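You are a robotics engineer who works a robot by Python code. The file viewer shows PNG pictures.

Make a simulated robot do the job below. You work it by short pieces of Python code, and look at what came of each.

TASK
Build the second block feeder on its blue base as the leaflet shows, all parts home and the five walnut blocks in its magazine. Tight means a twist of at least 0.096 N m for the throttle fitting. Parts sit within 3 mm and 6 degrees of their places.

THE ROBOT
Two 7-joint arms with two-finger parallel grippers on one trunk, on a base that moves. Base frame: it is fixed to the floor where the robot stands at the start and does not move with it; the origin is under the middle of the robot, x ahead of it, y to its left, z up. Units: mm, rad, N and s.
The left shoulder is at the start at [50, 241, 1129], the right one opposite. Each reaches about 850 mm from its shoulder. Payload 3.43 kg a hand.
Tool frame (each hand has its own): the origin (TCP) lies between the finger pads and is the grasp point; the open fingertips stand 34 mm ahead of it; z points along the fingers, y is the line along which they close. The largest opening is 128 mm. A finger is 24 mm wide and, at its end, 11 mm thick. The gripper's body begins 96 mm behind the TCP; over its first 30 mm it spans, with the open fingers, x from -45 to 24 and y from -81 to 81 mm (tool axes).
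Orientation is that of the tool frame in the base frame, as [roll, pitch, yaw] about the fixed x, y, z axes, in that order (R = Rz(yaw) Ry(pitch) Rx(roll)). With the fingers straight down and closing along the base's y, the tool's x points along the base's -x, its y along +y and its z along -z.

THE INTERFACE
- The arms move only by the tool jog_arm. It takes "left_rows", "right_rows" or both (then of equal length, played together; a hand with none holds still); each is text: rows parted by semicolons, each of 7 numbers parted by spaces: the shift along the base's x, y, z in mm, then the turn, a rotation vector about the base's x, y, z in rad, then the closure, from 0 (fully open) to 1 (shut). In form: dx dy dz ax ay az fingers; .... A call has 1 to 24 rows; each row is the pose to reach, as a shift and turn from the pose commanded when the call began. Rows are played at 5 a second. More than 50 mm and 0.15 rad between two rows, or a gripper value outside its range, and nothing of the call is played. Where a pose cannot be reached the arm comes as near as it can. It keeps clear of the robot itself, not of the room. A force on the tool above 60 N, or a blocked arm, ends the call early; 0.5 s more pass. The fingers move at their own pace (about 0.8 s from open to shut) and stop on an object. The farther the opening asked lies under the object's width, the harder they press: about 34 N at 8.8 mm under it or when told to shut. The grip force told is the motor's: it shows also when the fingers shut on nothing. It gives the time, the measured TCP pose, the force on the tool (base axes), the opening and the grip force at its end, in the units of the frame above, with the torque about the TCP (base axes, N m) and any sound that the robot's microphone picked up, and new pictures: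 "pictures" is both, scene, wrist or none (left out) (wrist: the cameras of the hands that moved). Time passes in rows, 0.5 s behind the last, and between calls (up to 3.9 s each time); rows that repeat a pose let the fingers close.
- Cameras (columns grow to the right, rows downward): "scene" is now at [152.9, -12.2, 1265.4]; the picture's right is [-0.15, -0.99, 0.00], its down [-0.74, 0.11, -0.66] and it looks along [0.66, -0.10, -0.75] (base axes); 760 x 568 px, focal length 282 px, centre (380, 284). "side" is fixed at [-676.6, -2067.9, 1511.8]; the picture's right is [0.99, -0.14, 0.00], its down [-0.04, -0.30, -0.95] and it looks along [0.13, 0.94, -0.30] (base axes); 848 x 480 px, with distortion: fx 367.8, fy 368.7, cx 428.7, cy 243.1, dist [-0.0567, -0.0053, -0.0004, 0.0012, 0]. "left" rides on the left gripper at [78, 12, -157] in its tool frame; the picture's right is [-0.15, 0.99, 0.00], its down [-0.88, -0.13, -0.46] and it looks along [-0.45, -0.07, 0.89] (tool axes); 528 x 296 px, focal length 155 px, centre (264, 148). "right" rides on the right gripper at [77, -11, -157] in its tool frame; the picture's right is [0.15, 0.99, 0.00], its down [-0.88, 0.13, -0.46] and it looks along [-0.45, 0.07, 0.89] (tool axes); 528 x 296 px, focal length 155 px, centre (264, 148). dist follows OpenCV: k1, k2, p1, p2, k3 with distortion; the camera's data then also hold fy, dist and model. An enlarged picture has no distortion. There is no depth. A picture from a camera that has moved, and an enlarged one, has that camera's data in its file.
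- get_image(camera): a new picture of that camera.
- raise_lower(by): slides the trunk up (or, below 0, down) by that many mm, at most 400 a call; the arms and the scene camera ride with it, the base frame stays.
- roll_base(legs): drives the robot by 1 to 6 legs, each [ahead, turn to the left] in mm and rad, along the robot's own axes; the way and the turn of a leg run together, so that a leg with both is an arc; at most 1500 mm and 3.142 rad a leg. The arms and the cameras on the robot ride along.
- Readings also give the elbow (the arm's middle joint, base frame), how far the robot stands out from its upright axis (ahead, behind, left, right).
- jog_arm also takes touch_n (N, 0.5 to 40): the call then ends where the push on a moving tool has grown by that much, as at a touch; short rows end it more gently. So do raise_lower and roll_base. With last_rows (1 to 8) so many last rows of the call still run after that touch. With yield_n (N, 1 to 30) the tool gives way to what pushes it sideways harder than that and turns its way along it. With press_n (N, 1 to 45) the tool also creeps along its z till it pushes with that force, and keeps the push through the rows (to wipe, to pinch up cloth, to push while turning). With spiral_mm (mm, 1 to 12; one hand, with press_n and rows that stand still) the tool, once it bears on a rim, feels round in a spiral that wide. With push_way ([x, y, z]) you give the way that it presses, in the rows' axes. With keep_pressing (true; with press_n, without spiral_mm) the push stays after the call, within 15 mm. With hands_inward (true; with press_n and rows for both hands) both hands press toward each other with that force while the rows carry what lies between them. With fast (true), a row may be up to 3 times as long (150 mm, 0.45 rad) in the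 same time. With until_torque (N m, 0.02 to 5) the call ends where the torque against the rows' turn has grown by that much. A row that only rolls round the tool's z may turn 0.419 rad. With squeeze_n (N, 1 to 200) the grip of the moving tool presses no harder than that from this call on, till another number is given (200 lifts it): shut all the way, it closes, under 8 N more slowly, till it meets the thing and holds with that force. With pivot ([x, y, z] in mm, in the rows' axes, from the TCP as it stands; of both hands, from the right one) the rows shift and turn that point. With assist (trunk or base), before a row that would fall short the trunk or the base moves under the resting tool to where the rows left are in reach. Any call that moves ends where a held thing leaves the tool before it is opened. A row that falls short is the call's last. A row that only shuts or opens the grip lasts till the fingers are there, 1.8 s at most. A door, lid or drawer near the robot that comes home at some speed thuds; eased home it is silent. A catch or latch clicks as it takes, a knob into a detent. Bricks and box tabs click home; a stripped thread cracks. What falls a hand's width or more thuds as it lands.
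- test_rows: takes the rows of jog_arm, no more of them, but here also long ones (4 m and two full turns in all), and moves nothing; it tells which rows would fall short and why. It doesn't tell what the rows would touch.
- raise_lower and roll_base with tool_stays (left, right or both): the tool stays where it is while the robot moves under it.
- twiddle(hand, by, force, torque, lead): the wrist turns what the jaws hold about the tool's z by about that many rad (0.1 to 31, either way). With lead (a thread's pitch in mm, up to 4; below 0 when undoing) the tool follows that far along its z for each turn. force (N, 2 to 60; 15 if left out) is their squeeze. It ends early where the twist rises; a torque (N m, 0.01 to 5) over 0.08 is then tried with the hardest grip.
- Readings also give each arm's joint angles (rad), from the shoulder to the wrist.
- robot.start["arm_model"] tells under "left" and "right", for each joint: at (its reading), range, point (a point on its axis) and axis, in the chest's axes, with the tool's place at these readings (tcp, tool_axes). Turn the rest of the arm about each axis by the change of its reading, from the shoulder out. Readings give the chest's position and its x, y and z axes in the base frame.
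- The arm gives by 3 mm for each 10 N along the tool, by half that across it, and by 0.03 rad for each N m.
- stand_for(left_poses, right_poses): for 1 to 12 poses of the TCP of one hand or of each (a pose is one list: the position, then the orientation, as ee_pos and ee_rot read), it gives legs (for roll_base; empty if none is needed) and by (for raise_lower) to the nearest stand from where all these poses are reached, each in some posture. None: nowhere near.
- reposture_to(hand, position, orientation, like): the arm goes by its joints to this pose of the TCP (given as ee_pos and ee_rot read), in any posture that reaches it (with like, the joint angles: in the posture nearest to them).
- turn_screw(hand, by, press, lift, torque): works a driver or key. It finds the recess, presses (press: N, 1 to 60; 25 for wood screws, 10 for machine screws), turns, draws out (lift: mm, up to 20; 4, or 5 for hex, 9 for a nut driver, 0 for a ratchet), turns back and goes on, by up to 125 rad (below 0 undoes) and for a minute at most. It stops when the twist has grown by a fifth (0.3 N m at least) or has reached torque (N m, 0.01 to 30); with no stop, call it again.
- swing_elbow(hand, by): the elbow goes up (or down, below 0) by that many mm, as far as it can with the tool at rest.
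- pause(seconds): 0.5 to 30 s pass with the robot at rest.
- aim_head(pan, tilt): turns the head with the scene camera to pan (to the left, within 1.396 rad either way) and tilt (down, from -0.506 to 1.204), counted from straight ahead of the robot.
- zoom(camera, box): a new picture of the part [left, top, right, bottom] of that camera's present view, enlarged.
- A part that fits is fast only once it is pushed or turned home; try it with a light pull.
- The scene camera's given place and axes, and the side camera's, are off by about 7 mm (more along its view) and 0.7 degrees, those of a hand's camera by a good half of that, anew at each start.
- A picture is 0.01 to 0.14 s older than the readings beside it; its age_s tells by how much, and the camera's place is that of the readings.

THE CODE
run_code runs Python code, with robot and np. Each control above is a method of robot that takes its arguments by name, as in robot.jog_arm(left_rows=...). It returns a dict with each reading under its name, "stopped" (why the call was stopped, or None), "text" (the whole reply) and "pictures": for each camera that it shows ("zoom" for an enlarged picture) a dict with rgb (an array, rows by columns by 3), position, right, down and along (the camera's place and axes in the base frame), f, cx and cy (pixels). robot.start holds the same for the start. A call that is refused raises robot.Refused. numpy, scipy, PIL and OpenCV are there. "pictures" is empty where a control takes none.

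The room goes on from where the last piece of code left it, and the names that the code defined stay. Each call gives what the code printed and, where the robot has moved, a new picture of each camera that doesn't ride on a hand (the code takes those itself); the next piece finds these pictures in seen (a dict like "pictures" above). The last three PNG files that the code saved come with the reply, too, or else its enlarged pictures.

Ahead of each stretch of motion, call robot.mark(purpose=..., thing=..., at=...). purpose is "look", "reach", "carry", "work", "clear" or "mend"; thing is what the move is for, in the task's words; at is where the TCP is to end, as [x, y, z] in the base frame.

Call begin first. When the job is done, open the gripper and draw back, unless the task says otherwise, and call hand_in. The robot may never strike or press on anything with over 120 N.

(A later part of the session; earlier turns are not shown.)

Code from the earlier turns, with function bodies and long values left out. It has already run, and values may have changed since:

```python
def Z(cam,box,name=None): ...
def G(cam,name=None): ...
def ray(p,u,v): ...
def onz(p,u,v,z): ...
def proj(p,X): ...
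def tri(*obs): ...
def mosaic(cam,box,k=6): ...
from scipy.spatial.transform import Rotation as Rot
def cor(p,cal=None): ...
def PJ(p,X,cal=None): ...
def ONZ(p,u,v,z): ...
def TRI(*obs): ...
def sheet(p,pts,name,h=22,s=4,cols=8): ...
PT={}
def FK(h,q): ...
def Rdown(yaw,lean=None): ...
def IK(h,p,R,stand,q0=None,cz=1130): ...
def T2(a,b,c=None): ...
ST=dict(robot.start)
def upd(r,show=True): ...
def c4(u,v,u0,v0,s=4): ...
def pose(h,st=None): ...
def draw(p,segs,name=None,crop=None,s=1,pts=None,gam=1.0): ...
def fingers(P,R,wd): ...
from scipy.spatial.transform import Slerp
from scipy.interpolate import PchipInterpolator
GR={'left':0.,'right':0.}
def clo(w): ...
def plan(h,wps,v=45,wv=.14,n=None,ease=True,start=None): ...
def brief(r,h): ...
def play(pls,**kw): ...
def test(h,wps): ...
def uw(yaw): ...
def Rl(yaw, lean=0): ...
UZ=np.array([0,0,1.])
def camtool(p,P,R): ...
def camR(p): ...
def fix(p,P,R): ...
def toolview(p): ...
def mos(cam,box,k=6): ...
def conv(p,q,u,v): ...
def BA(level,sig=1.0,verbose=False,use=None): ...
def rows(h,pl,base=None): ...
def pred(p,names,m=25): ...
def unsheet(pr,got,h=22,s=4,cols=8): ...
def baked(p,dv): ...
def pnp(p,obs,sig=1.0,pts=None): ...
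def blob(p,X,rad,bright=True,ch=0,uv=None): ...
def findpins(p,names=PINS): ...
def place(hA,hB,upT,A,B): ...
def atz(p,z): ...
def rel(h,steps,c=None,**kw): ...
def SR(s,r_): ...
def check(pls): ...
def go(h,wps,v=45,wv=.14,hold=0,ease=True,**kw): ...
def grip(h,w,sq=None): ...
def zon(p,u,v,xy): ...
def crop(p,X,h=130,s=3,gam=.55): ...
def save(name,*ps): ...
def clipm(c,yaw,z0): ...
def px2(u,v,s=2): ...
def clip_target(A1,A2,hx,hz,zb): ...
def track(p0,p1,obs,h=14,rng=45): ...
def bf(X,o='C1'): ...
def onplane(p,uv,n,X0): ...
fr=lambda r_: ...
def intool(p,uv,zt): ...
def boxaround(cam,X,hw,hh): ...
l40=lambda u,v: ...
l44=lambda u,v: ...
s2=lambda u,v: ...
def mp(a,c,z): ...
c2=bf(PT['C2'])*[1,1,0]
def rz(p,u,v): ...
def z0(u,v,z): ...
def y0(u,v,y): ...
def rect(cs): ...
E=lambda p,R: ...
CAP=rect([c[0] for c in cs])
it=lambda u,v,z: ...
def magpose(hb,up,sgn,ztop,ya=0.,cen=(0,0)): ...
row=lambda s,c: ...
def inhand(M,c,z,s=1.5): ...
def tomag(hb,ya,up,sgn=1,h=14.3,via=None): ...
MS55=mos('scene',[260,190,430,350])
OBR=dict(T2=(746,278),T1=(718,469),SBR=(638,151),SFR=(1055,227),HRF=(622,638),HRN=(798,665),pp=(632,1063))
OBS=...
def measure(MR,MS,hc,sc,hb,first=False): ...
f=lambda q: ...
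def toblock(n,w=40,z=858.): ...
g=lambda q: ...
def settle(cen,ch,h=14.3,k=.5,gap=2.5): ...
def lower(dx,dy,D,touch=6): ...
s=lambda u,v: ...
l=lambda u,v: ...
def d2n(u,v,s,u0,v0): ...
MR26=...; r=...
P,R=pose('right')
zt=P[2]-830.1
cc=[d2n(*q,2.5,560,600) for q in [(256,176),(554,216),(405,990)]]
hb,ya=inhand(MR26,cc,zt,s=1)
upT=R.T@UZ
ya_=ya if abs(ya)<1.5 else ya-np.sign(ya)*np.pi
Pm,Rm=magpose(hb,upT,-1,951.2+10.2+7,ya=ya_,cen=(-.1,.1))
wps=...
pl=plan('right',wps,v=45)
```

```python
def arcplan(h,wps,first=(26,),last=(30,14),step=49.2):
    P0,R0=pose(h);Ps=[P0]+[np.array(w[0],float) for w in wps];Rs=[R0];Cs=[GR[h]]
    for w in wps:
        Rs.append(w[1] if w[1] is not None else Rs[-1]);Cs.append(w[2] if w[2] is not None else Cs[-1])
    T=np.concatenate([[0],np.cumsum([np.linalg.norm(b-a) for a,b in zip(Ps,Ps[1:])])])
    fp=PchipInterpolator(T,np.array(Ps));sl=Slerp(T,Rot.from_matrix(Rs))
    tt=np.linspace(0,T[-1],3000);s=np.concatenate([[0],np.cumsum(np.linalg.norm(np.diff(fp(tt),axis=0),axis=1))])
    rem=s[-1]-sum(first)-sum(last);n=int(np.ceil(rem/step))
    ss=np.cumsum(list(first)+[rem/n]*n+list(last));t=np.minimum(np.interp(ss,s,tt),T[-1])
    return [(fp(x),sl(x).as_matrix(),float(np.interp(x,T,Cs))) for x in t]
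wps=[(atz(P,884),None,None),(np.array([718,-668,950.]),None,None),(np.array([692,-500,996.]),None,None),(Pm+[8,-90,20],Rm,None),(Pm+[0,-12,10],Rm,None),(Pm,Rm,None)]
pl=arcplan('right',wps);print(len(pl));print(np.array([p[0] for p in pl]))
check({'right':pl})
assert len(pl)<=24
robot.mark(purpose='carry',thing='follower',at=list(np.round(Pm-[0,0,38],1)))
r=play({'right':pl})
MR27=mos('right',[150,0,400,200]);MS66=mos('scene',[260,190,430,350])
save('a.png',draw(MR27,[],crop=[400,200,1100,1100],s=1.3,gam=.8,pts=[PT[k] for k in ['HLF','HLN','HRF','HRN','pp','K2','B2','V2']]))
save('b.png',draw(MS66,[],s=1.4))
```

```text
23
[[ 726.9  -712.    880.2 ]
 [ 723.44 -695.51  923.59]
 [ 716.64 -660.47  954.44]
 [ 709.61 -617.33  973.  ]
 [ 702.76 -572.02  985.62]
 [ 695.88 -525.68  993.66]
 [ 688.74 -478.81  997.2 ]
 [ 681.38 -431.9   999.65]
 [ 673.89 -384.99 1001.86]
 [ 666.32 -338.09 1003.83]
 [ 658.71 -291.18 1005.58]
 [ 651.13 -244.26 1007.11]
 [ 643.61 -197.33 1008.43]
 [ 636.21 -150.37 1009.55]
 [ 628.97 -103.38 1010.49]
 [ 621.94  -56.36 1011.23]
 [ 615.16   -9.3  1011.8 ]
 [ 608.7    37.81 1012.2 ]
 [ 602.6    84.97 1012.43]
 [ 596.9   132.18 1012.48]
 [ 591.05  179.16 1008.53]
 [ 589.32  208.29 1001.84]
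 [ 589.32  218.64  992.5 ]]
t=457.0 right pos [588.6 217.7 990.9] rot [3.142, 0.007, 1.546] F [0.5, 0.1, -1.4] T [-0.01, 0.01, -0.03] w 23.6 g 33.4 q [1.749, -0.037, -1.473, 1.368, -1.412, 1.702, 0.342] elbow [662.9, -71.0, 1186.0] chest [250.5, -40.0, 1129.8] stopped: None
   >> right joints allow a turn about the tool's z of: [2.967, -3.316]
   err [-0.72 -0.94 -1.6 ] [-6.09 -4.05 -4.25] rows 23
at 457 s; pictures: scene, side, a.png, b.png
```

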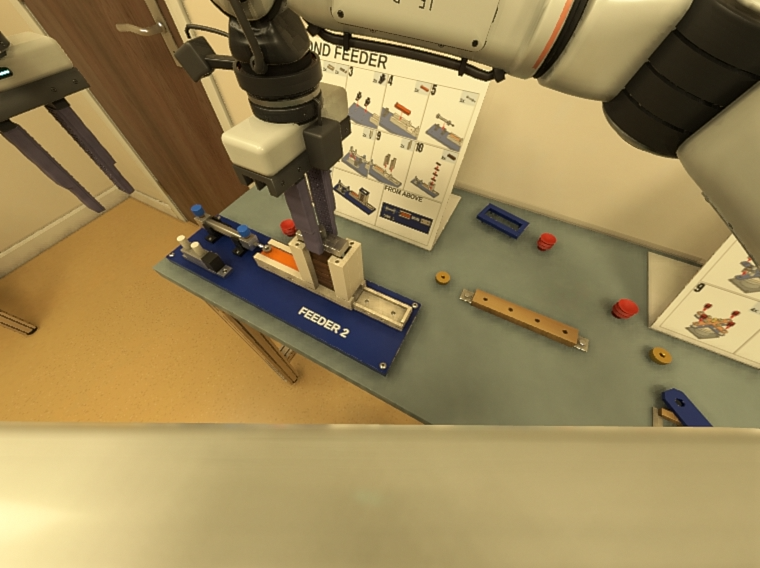

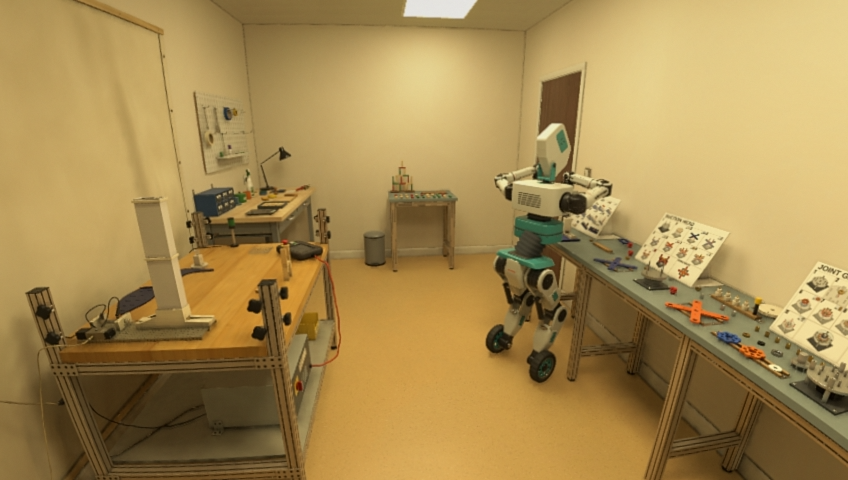

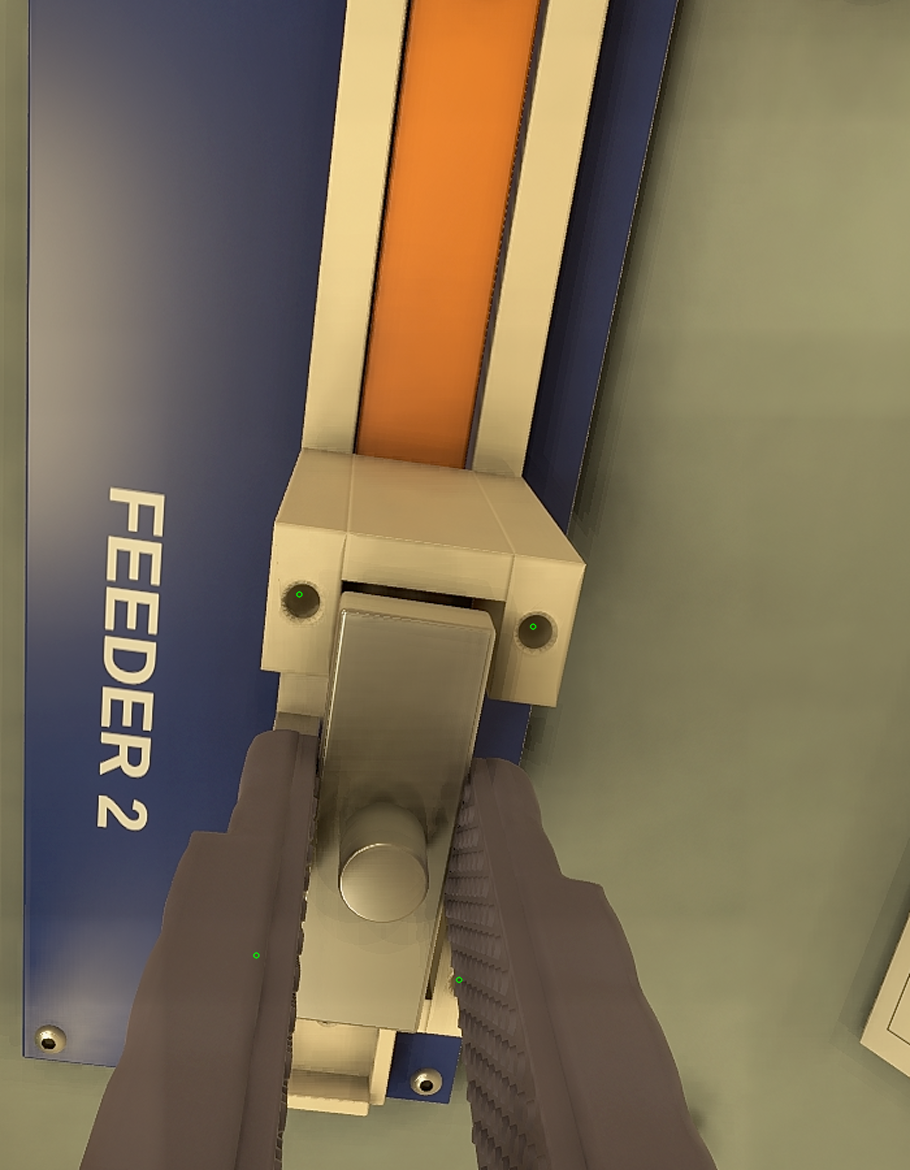

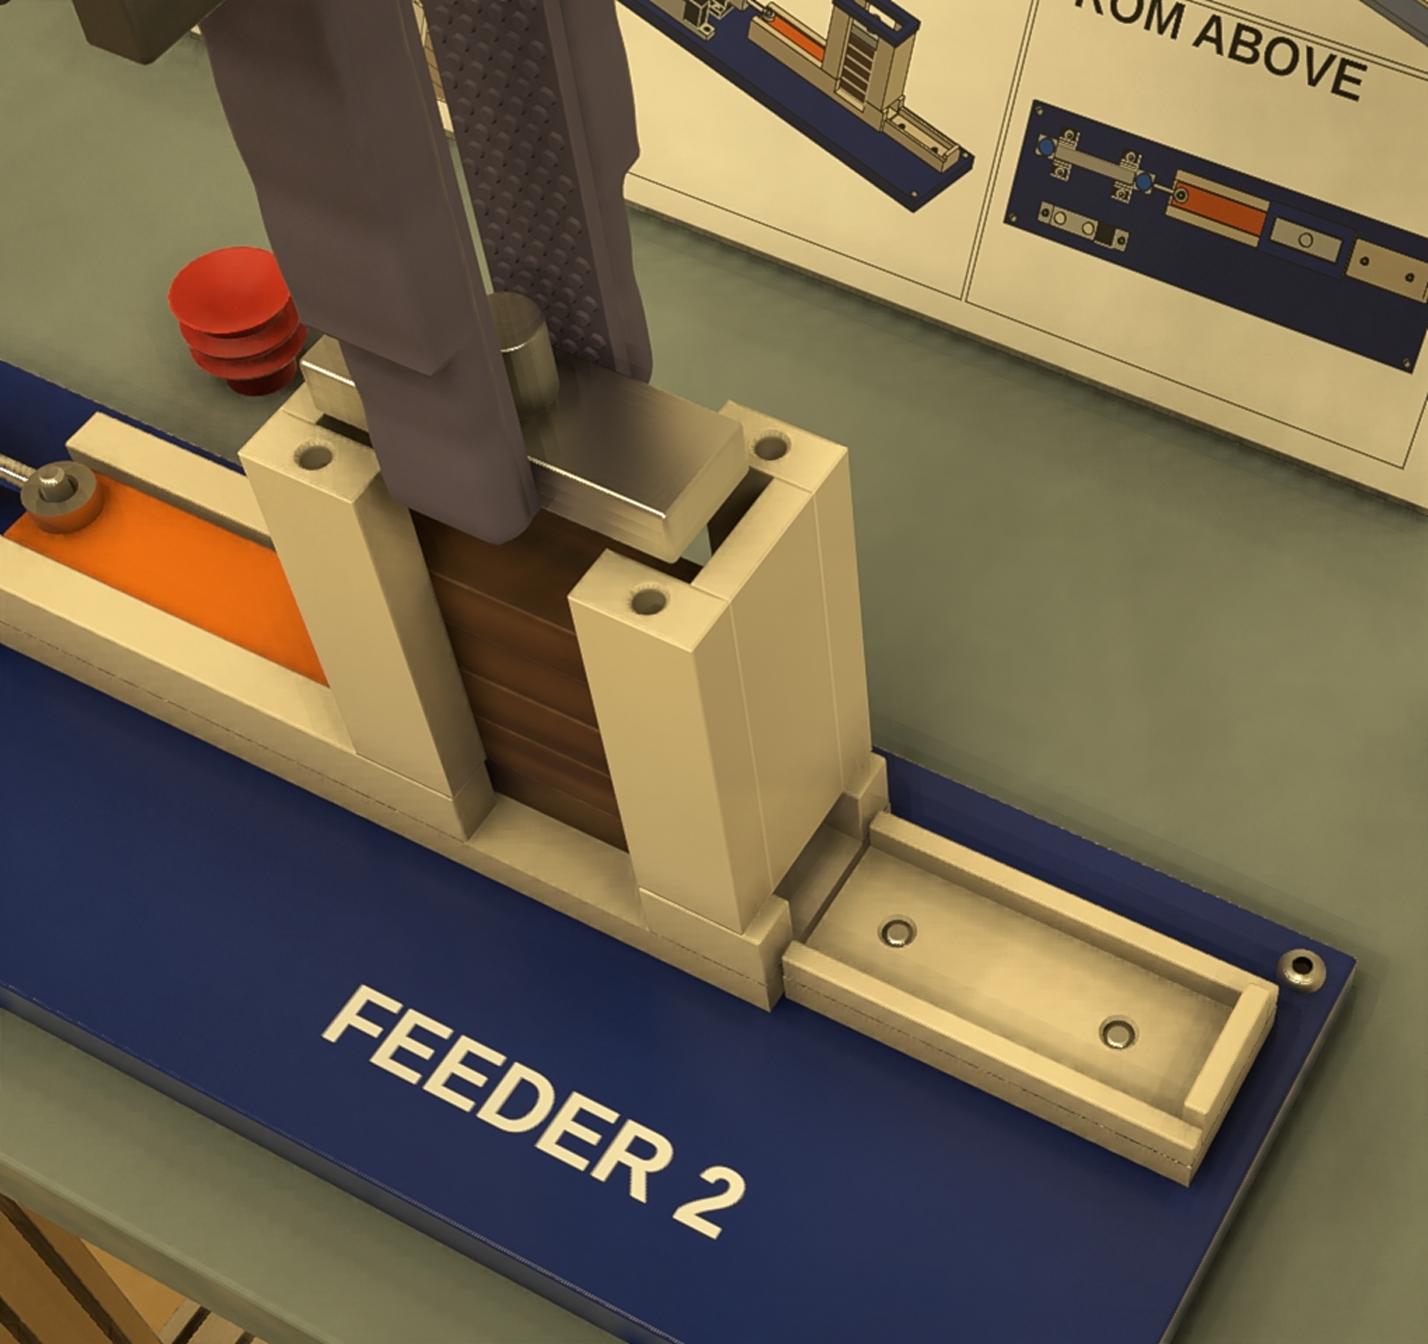

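```python
print(OBS, OBR)
D=lambda u,v:d2n(u,v,1.3,400,200)
OBF={'HLN':D(300.5,599.5),'HLF':D(535,631),'SFR':D(50,1038),'SBR':D(426,1082)}
print({k:PJ(MR27,PT[k]) for k in list(OBF)+['pp']},OBF)
save('a.png',draw(MR27,[],crop=[400,0,1100,400],s=1.6,gam=.8,pts=[PT[k] for k in ['pp','K2','B2','V2']]))
save('b.png',draw(MR27,[],crop=[570,580,880,1060],s=2.6,gam=.8))
```

```text
{'T1': (641.2857142857143, 667.0), 'T2': (798.4285714285714, 739.1428571428572), 'SBR': (929.8571428571429, 690.5714285714287), 'HLN': (226.2857142857143, 327.7142857142857), 'HRN': (463.42857142857144, 432.0), 'HRF': (550.5714285714286, 321.28571428571433), 'pp': (39.142857142857146, 342.7142857142857)} {'T2': (746, 278), 'T1': (718, 469), 'SBR': (638, 151), 'SFR': (1055, 227), 'HRF': (622, 638), 'HRN': (798, 665), 'pp': (632, 1063)}
{'HLN': array([629.78, 656.75]), 'HLF': array([809.58, 681.54]), 'SFR': array([ 433.64, 1001.88]), 'SBR': array([ 725.04, 1034.61]), 'pp': array([777.94, 126.1 ])} {'HLN': (631.0384615384615, 661.0384615384615), 'HLF': (811.4230769230769, 685.2692307692307), 'SFR': (438.34615384615387, 998.3461538461538), 'SBR': (727.5769230769231, 1032.1923076923076)}
at 457 s; pictures: a.png, b.png
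```

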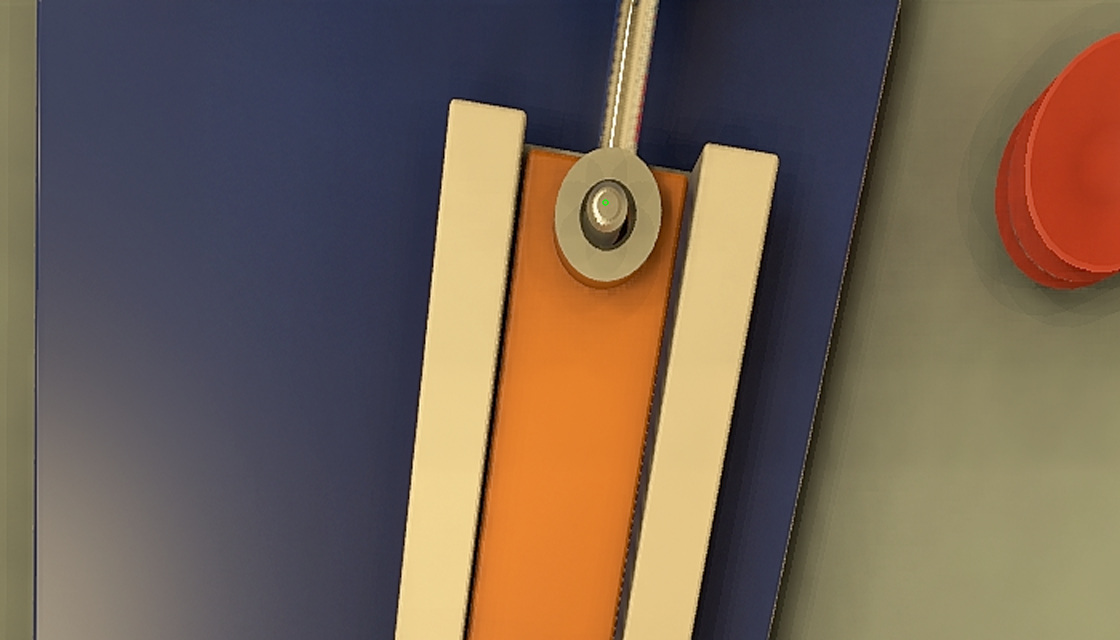

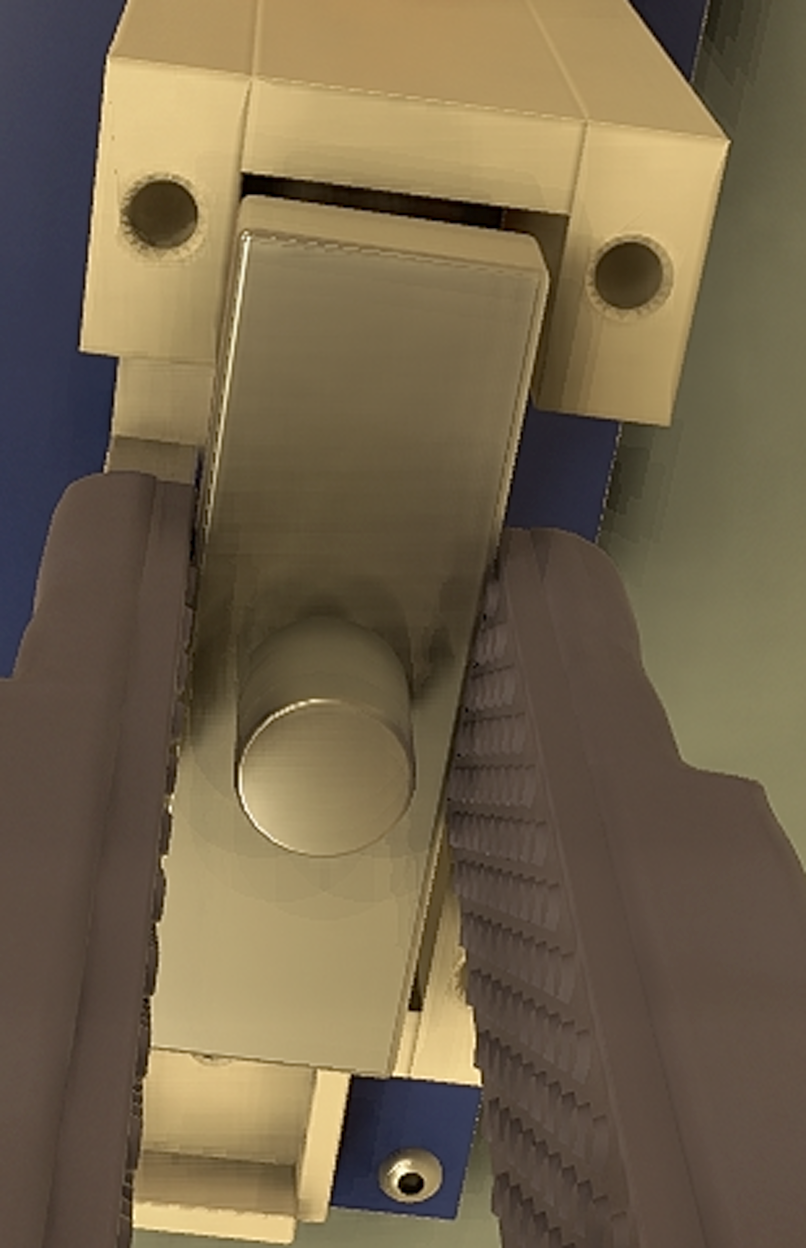

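```python
E=lambda u,v:d2n(u,v,2.6,570,580)
OBF={'HLN':E(163,217),'HLF':E(629,277),'SFR':D(49,1042),'SBR':E(410,1180),'pp':d2n(610,205,1.6,400,0)}
L=pnp(MR27,OBF);S=pnp(MS66,track(MS55,MS66,OBS))
hc=[E(238,232),E(550,272),E(393,1076)]
X1=TRI((L,*hc[0]),(S,*px2(301,361,1.4)));X3=TRI((L,*hc[2]),(S,*px2(743,424,1.4)))
for x,e in (X1,X3): print(bf(x)-c2,e)
cen=bf((X1[0]+X3[0])/2)-c2;Pt,Rt=L['tool'];ch=bf(Pt+Rt@hb)-c2
print(cen,ch,Rot.from_matrix(Rm@Rt.T).as_rotvec()*1000)
inhand(MR27,hc,zt,s=1)
print('near right top by scene',bf(ONZ(S,*px2(665,516,1.4),cen[2]))-c2)
for q in [(243,172),(568,215),(421,1011)]: print('mouth',bf(ONZ(L,*E(*q),951.2))-c2)
```

```text
pnp right dv [-0.24 -1.57 -0.56] [-3.7  -1.8   0.03] res {'HLN': [0.3, -2.0], 'HLF': [0.5, -0.5], 'SFR': [-1.0, 0.7], 'SBR': [-0.2, 1.2], 'pp': [-0.4, 0.9]}
pnp scene dv [ 0.43  0.82 -0.75] [0.76 0.3  0.83] res {'T1': [0.7, 0.5], 'T2': [0.5, 0.9], 'SBR': [0.1, -1.8], 'HLN': [0.5, -0.8], 'HRN': [-0.4, 0.9], 'HRF': [-0.7, 1.5], 'pp': [-0.4, -2.3]}
[ 37.24 -12.88 966.86] [0.2, 0.2]
[-36.39  10.23 966.79] [0.1, 0.1]
[  0.42  -1.33 966.82] [ -0.02  -1.1  966.52] [8.87 3.35 4.92]
inhand [-1.29 -0.01 24.1 ] L 73.77 W 23.92 ang -0.0003
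near right top by scene [-35.85 -12.96 966.82]
mouth [ 38.18 -13.07 951.2 ]
mouth [ 38.34  13.61 951.2 ]
mouth [-39.05  14.01 951.2 ]
at 457 s; pictures: none, as the robot has not moved
```

```python
r=rel('right',[(.8,-.6,-2,.002,.001,.002),(1.1,-.8,-3.2,.003,.001,.002)])
MR28=mos('right',[150,0,400,200]);L2=pnp(MR28,track(MR27,MR28,OBF));Pt,Rt=L2['tool']
print(bf(Pt+Rt@hb)-c2+(cen-ch)*.7,Rot.from_matrix(Rm@Rt.T).as_rotvec()*1000)
save('b.png',draw(MR28,[],crop=[570,580,880,1060],s=2.2,gam=.8))
```

```text
t=457.8 right pos [587.9 217.6 989.1] rot [-3.137, -0.002, 1.555] F [0.2, -0.4, -0.5] T [-0.01, 0.0, 0.0] w 23.6 g 33.7 q [1.742, -0.026, -1.473, 1.377, -1.417, 1.691, 0.332] elbow [663.7, -72.1, 1183.9] chest [250.5, -39.9, 1129.8] stopped: None
   >> right joints allow a turn about the tool's z of: [2.967, -3.316]
pnp right dv [ 1.75 -1.37  0.12] [-2.96 -1.14  0.25] res {'HLN': [0.7, -1.8], 'HLF': [0.8, -0.3], 'SFR': [-1.0, 0.5], 'SBR': [-0.3, 0.8], 'pp': [-0.5, 1.0]}
[  0.42   0.11 964.46] [-0.84 -0.07 -3.88]
at 458 s; pictures: scene, side, b.png
```

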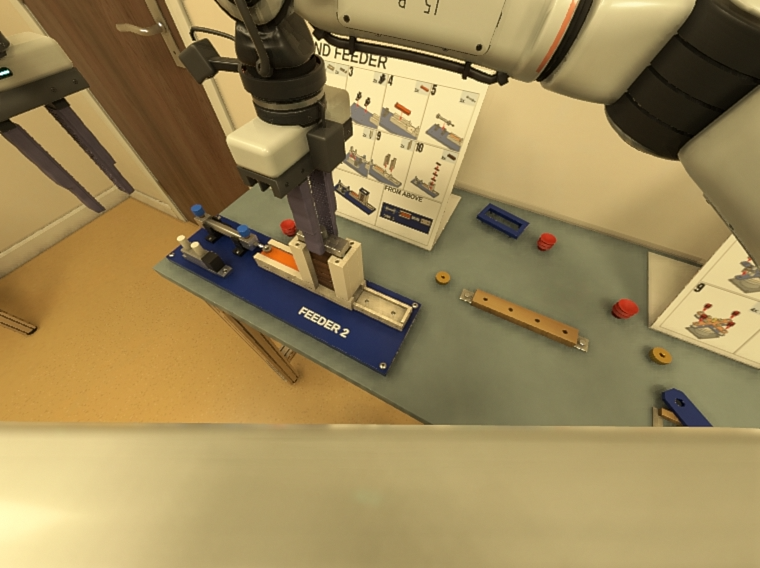

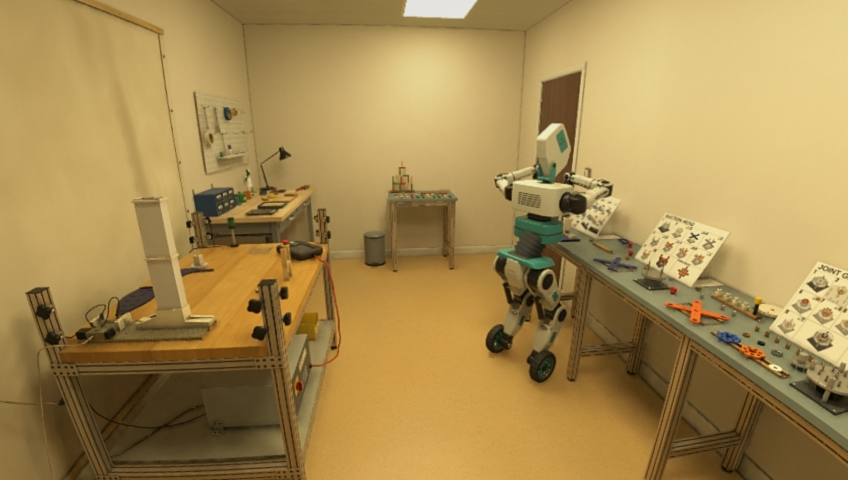

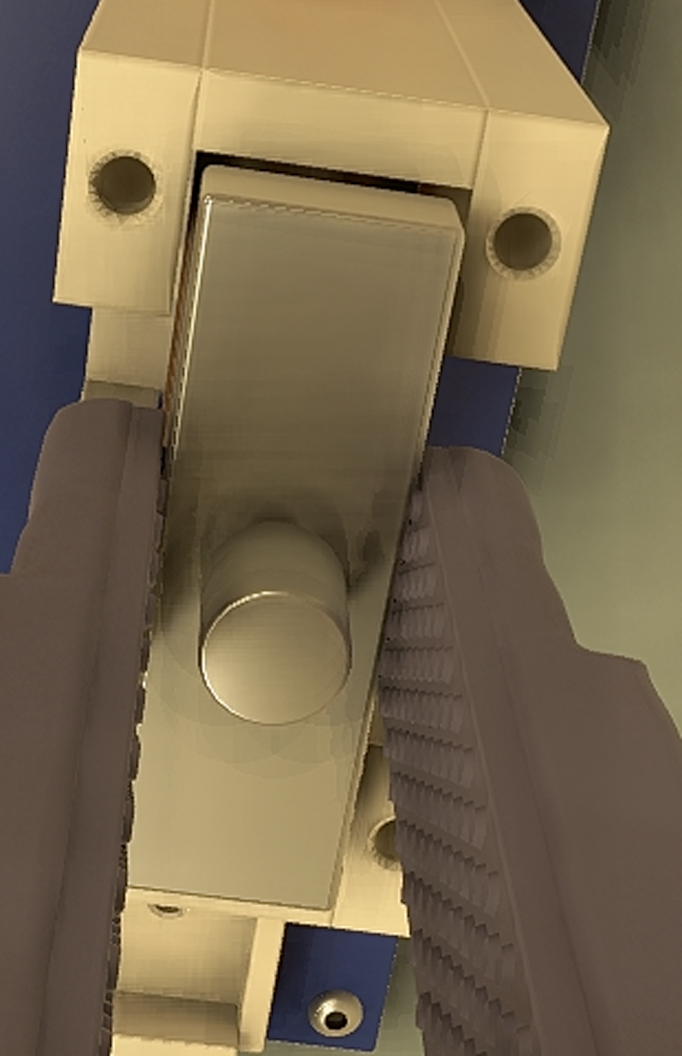

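```python
ok=lower(.1,-.6,34.3,touch=6)
MR29=mos('right',[150,0,400,200]);MS67=mos('scene',[260,190,430,350])
L2=pnp(MR29,track(MR28,MR29,track(MR27,MR28,OBF)));Pt,Rt=L2['tool']
print(bf(Pt+Rt@hb)-c2)
save('a.png',draw(MR29,[],crop=[520,520,940,1100],s=1.8,gam=.8))
save('b.png',draw(MS67,[],crop=[100,150,750,750],s=1.6,gam=.8))
```

```text
t=460.8 right pos [588.7 216.6 954.4] rot [-3.137, -0.002, 1.555] F [-0.7, -0.7, 0.2] T [-0.05, -0.03, 0.01] w 23.6 g 33.8 q [1.689, -0.017, -1.515, 1.407, -1.459, 1.641, 0.342] elbow [667.8, -72.1, 1167.4] chest [250.4, -40.1, 1129.7] stopped: stopped in row 11 (right hand): the force on the tool changed by as much as was asked; the commanded pose now lies on the row's line, as far along as the tool got
   >> right joints allow a turn about the tool's z of: [2.618, -3.316] | stopped in row 11 (right hand): the force on the tool changed by as much as was asked; the commanded pose now lies on the row's line, as far along as the tool got
went 34.700000000000045 expected 34.3
pnp right dv [ 0.76 -0.82 -2.06] [-0.55 -0.22  0.28] res {'HLN': [0.1, -2.2], 'HLF': [0.2, 1.2], 'SFR': [-0.3, 0.8]}
[ -0.11   0.24 932.05]
at 461 s; pictures: scene, side, a.png, b.png
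```

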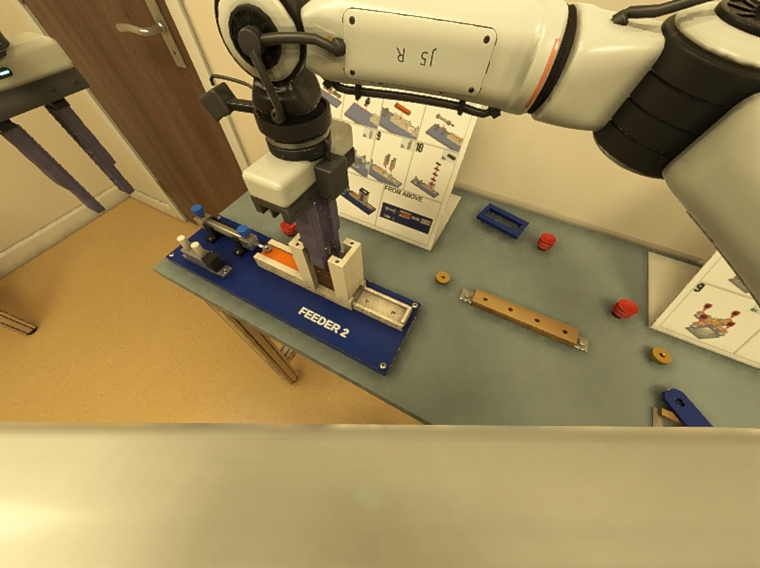

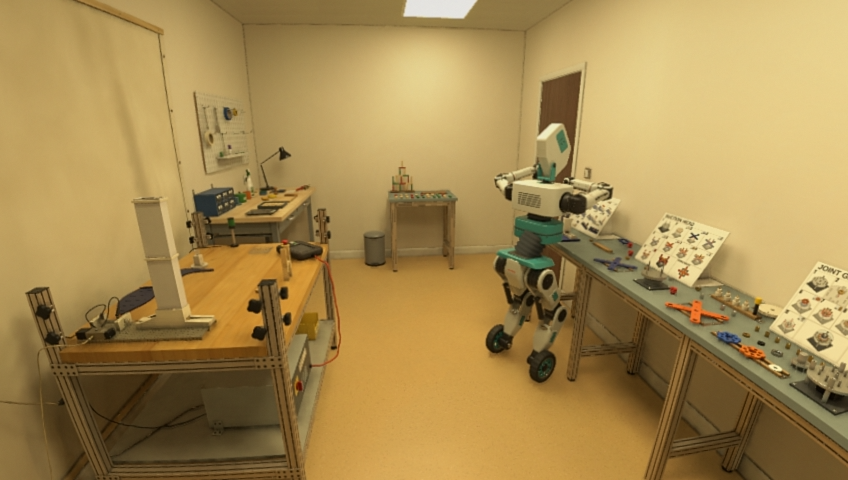

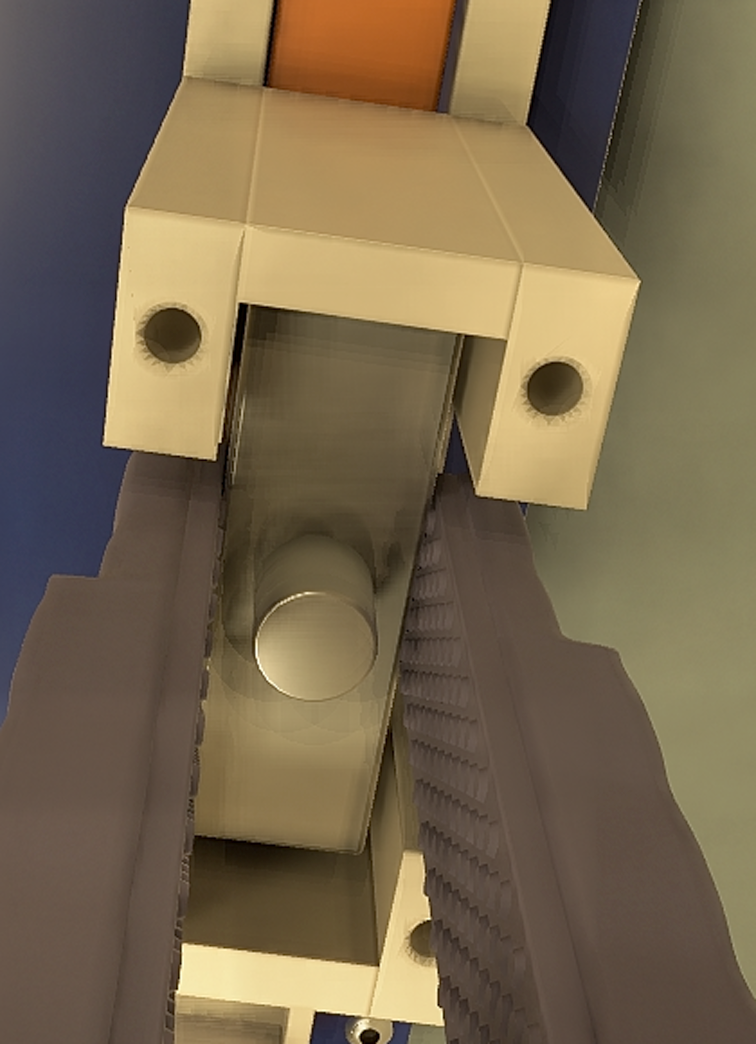

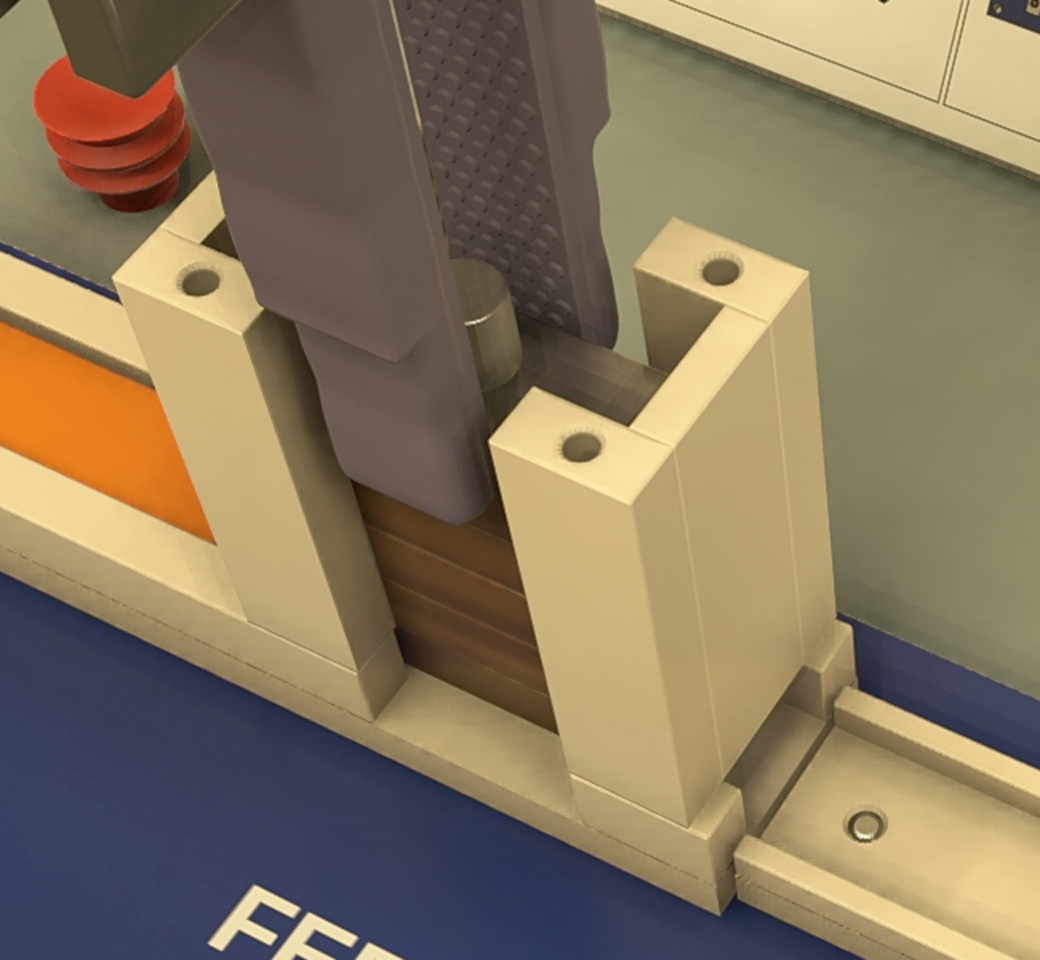

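```python
SC=G('scene')
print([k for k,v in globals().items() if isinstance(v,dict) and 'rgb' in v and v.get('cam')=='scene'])
for q in [(432,250),(461,198),(270,192),(456,190),(560,221),(640,246),(546,249)]:
    try: print(q,ONZ(dict(SC,cam='scene'),*q,820))
    except Exception as e: print(e);break
M=mos('scene',[400,150,580,280])
cc=CAP['cs']
save('a.png',draw(M,[(cc[i],cc[(i+1)%4]) for i in range(4)],s=1.2,gam=.8))
```

```text
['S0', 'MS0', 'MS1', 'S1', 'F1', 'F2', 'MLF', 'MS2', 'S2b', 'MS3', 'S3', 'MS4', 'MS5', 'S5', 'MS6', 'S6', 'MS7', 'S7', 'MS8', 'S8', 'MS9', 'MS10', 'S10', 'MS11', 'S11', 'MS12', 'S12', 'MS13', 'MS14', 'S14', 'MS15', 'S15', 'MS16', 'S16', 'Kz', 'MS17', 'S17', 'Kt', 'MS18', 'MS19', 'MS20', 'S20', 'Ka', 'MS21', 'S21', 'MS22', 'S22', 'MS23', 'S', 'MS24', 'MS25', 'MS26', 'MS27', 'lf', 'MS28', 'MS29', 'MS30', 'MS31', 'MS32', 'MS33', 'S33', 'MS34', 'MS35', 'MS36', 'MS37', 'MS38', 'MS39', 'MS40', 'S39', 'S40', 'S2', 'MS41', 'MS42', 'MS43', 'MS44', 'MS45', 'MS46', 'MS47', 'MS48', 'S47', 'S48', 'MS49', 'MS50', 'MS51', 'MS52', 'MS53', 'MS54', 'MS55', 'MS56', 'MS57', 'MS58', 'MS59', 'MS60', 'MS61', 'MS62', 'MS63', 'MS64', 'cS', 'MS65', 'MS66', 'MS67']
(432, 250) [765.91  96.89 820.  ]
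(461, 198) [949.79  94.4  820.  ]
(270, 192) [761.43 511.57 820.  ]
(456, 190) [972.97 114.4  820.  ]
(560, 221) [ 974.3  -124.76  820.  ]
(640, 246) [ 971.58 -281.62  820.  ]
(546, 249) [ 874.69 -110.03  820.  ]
at 461 s; pictures: a.png
```

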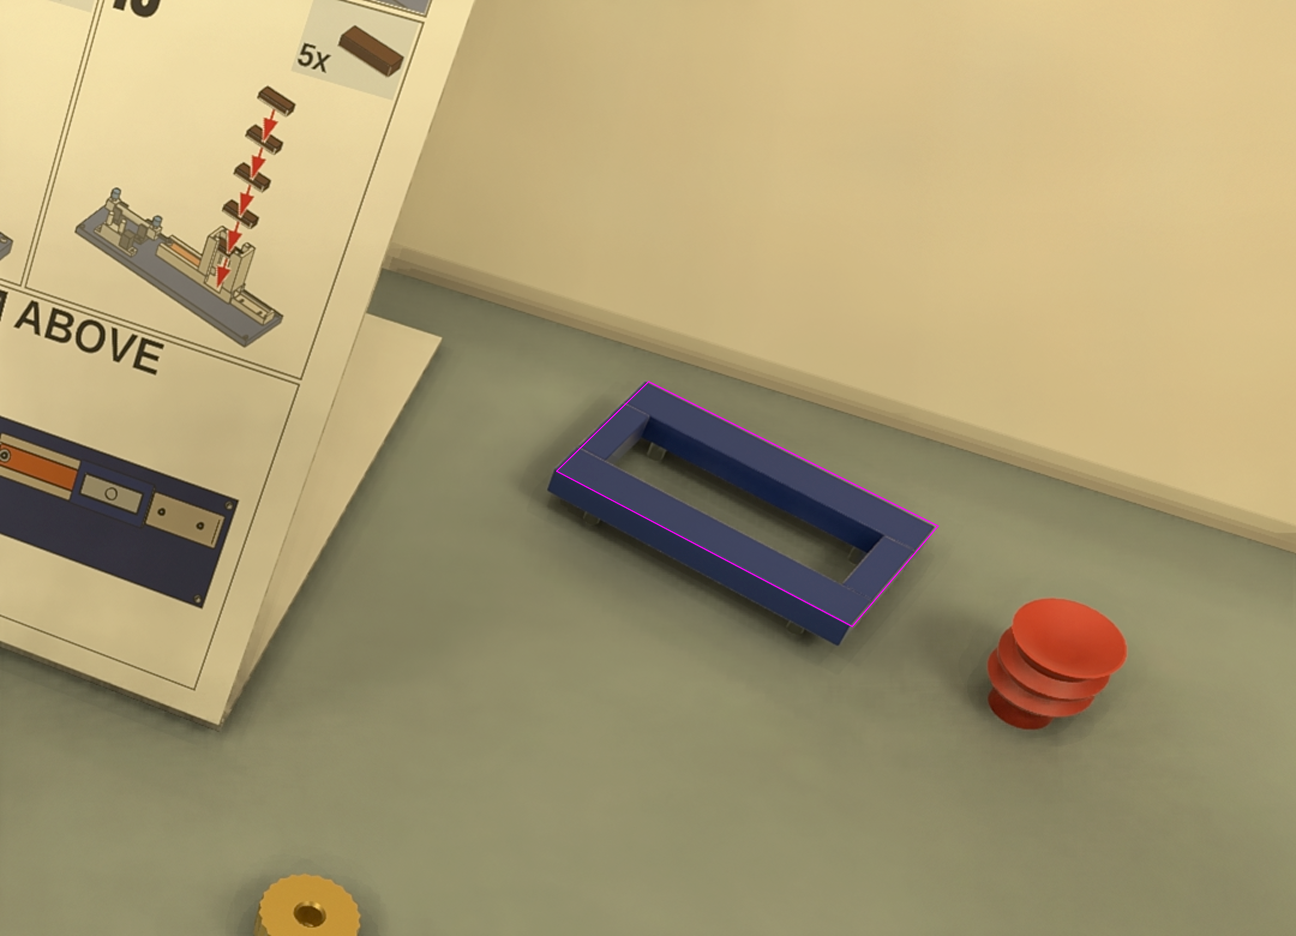

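```python
yc=CAP['ang']-np.pi/2;Rc=Rl(yc,.06);P,R=pose('right')
Pc=np.array([903.25,-9.6,832.])-Rc[:,2]*34   # fingertips at z=832
Ph=Pc-Rc[:,2]*42
print(Pc,Ph)
c36=clo(36);c108=clo(109)
st=(P,R);GR0=GR['right'];GR['right']=c36
wps=[(atz(P,996),None,c36),(P+[12,-35,58],None,clo(45)),(np.array([680,70,1005.]),Rl(-.8,.03),clo(80)),(np.array([810,-8,965.]),Rc,c108),(Ph,Rc,c108)]
pl=plan('right',wps,v=42);GR['right']=GR0
print(len(pl));print(np.array([p[0] for p in pl]))
pl=[(P,R,c36)]+pl
check({'right':pl})
robot.mark(purpose='clear',thing='follower',at=list(np.round(atz(P,996),1)))
r=rel('right',[(0,0,0)],c=c36)
if abs(ST['right_width']-36)<3:
    robot.mark(purpose='reach',thing='cap',at=list(np.round(Pc,1)))
    r=play({'right':pl[1:]})
    MR30=mos('right',[130,0,420,220]);MS68=mos('scene',[260,190,430,350])
    save('a.png',draw(MR30,[(cc[i],cc[(i+1)%4]) for i in range(4)],s=.8,gam=.8))
    save('b.png',draw(MS68,[],crop=[100,150,750,750],s=1.6,gam=.8))
```

```text
[901.28  -9.09 865.94] [898.84  -8.46 907.86]
16
[[ 588.7   216.6   982.18]
 [ 593.94  199.94 1008.08]
 [ 607.33  167.93 1012.33]
 [ 618.86  146.16 1011.84]
 [ 630.39  127.42 1010.91]
 [ 642.75  110.44 1009.58]
 [ 656.78   93.93 1007.87]
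 [ 673.32   76.62 1005.81]
 [ 694.64   56.21 1002.47]
 [ 724.37   31.42  994.97]
 [ 759.01    8.44  984.18]
 [ 794.52   -6.04  971.29]
 [ 827.81   -8.16  956.38]
 [ 861.3    -8.37  935.49]
 [ 886.83   -8.45  916.98]
 [ 898.84   -8.46  907.86]]
t=461.5 right pos [589.2 217.  953.1] rot [-3.137, 0.0, 1.555] F [-0.5, 0.1, 0.3] T [0.02, 0.0, 0.0] w 36.2 g 0.0 q [1.688, -0.017, -1.517, 1.407, -1.461, 1.639, 0.342] elbow [666.6, -71.9, 1166.9] chest [250.4, -40.1, 1129.7] stopped: None
   >> right joints allow a turn about the tool's z of: [2.618, -3.316]
t=465.2 right pos [898.8  -9.7 910. ] rot [-3.141, 0.06, 2.882] F [0.0, 0.6, -0.3] T [0.02, -0.03, 0.0] w 108.2 g 0.0 q [1.557, 0.593, -1.51, 1.159, -1.66, 1.597, -1.857] elbow [714.4, -252.5, 1130.0] chest [252.1, -39.9, 1134.7] stopped: None
   >> right joints allow a turn about the tool's z of: [4.887, -1.047]
   err [-0.04 -1.24  2.14] [-0.57  0.15 -5.71] rows 16
at 465 s; pictures: scene, side, a.png, b.png
```

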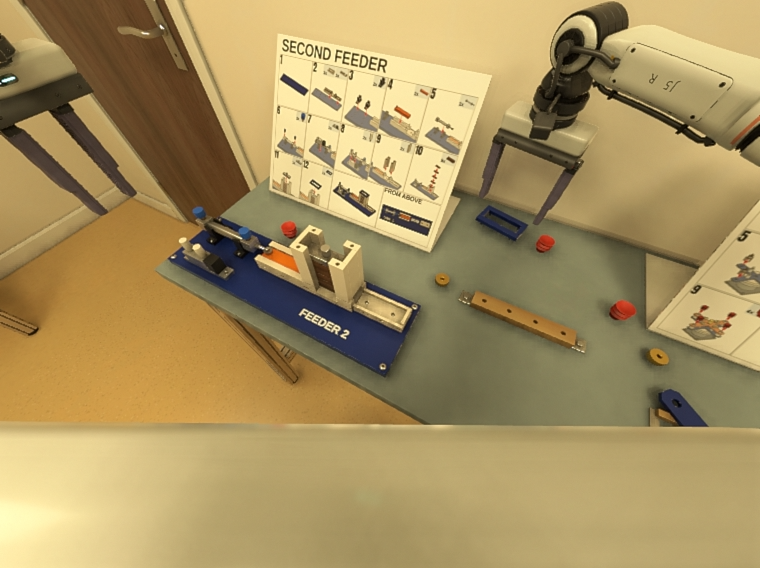

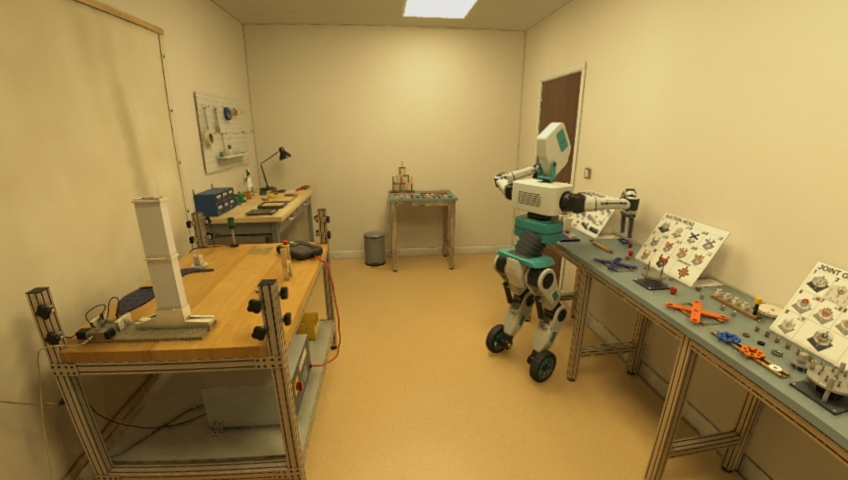

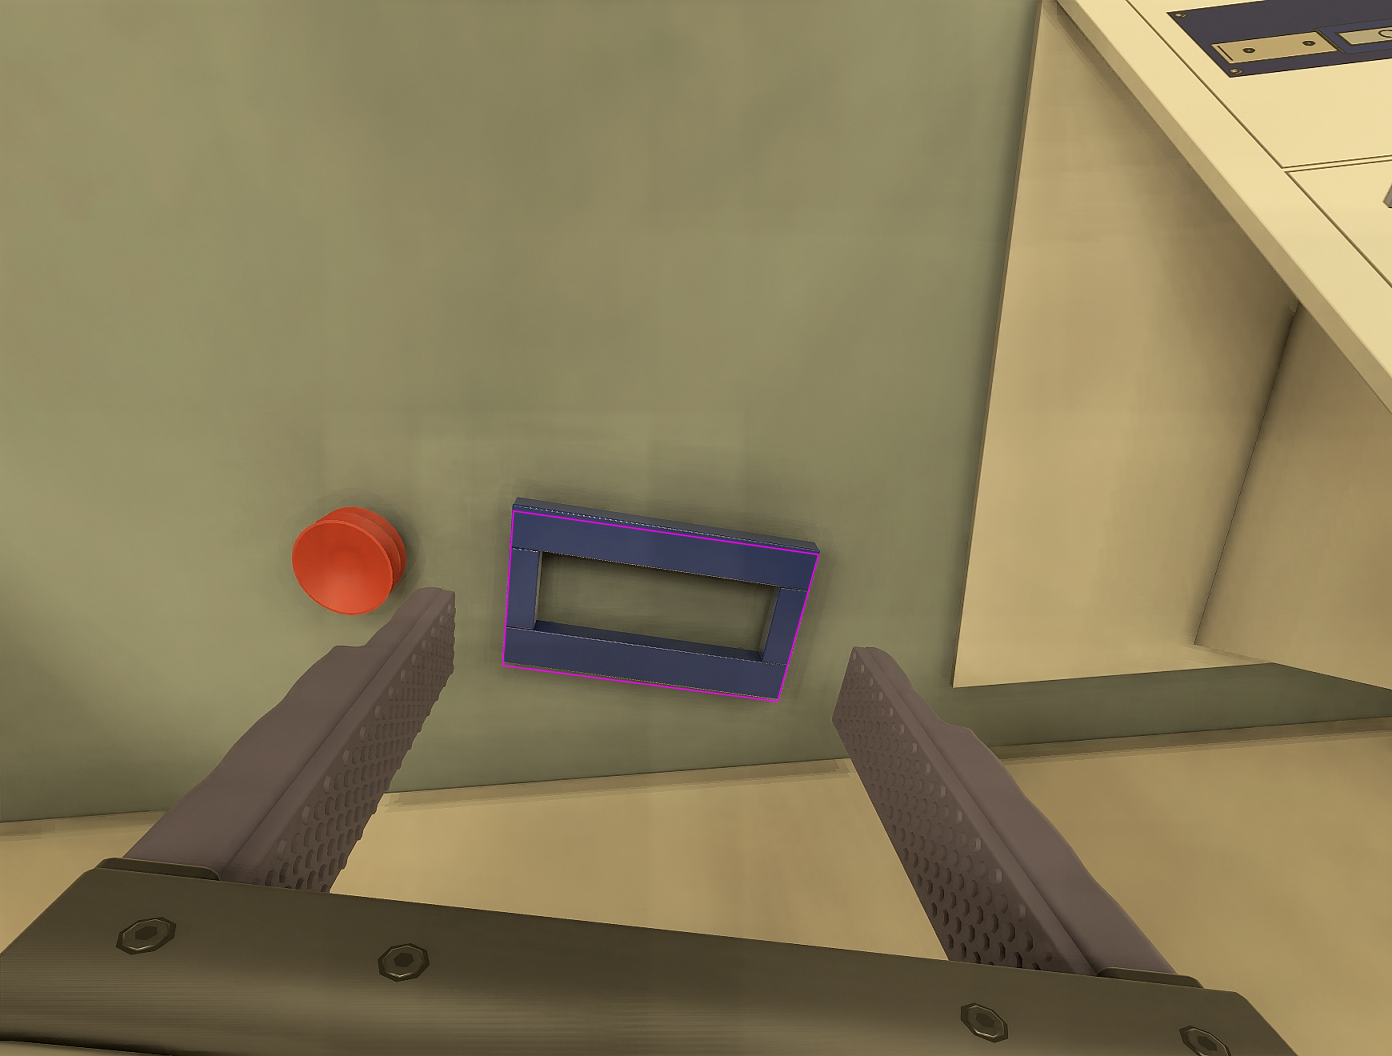

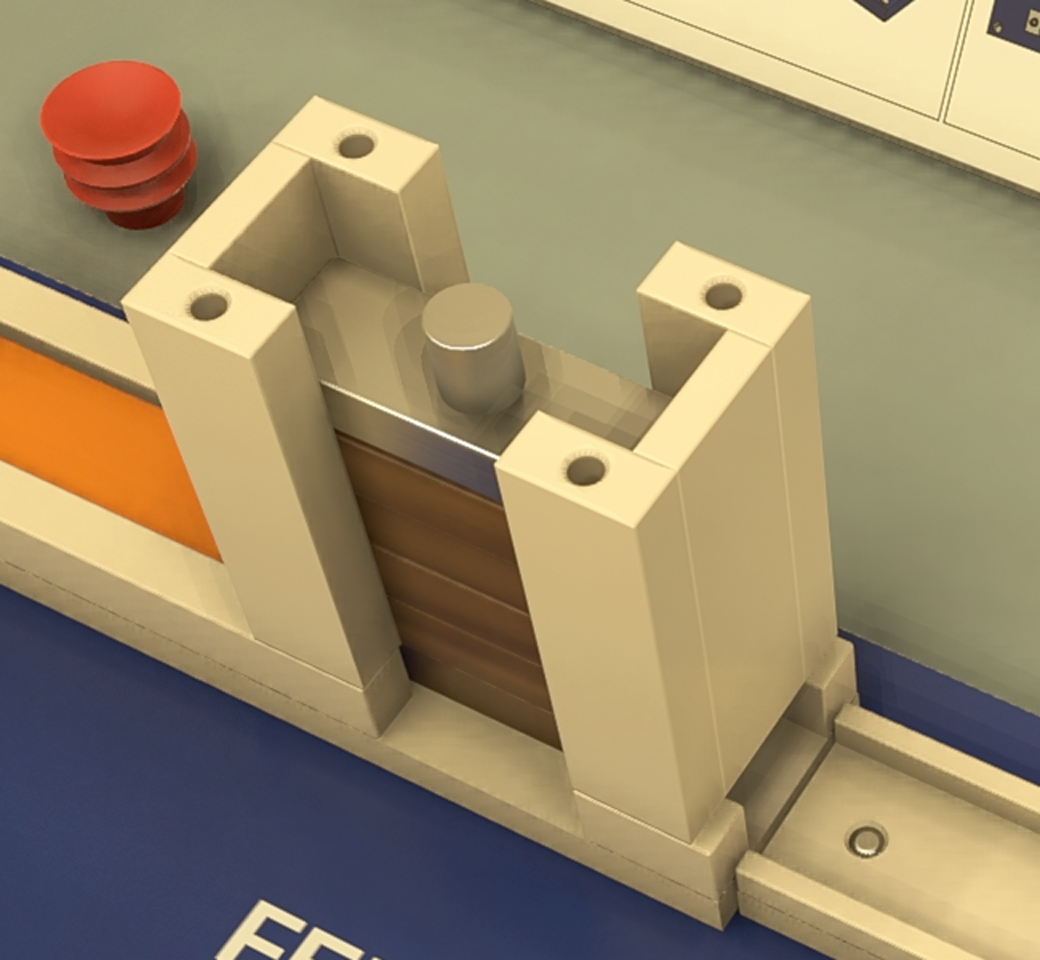

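```python
MS69=mos('scene',[455,170,575,270])
save('a.png',draw(MR30,[],crop=[590,580,1070,910],s=2.5,gam=.6))
save('b.png',draw(MS69,[],crop=[60,120,520,480],s=2.6,gam=.55))
```

```text
at 465 s; pictures: a.png, b.png
```

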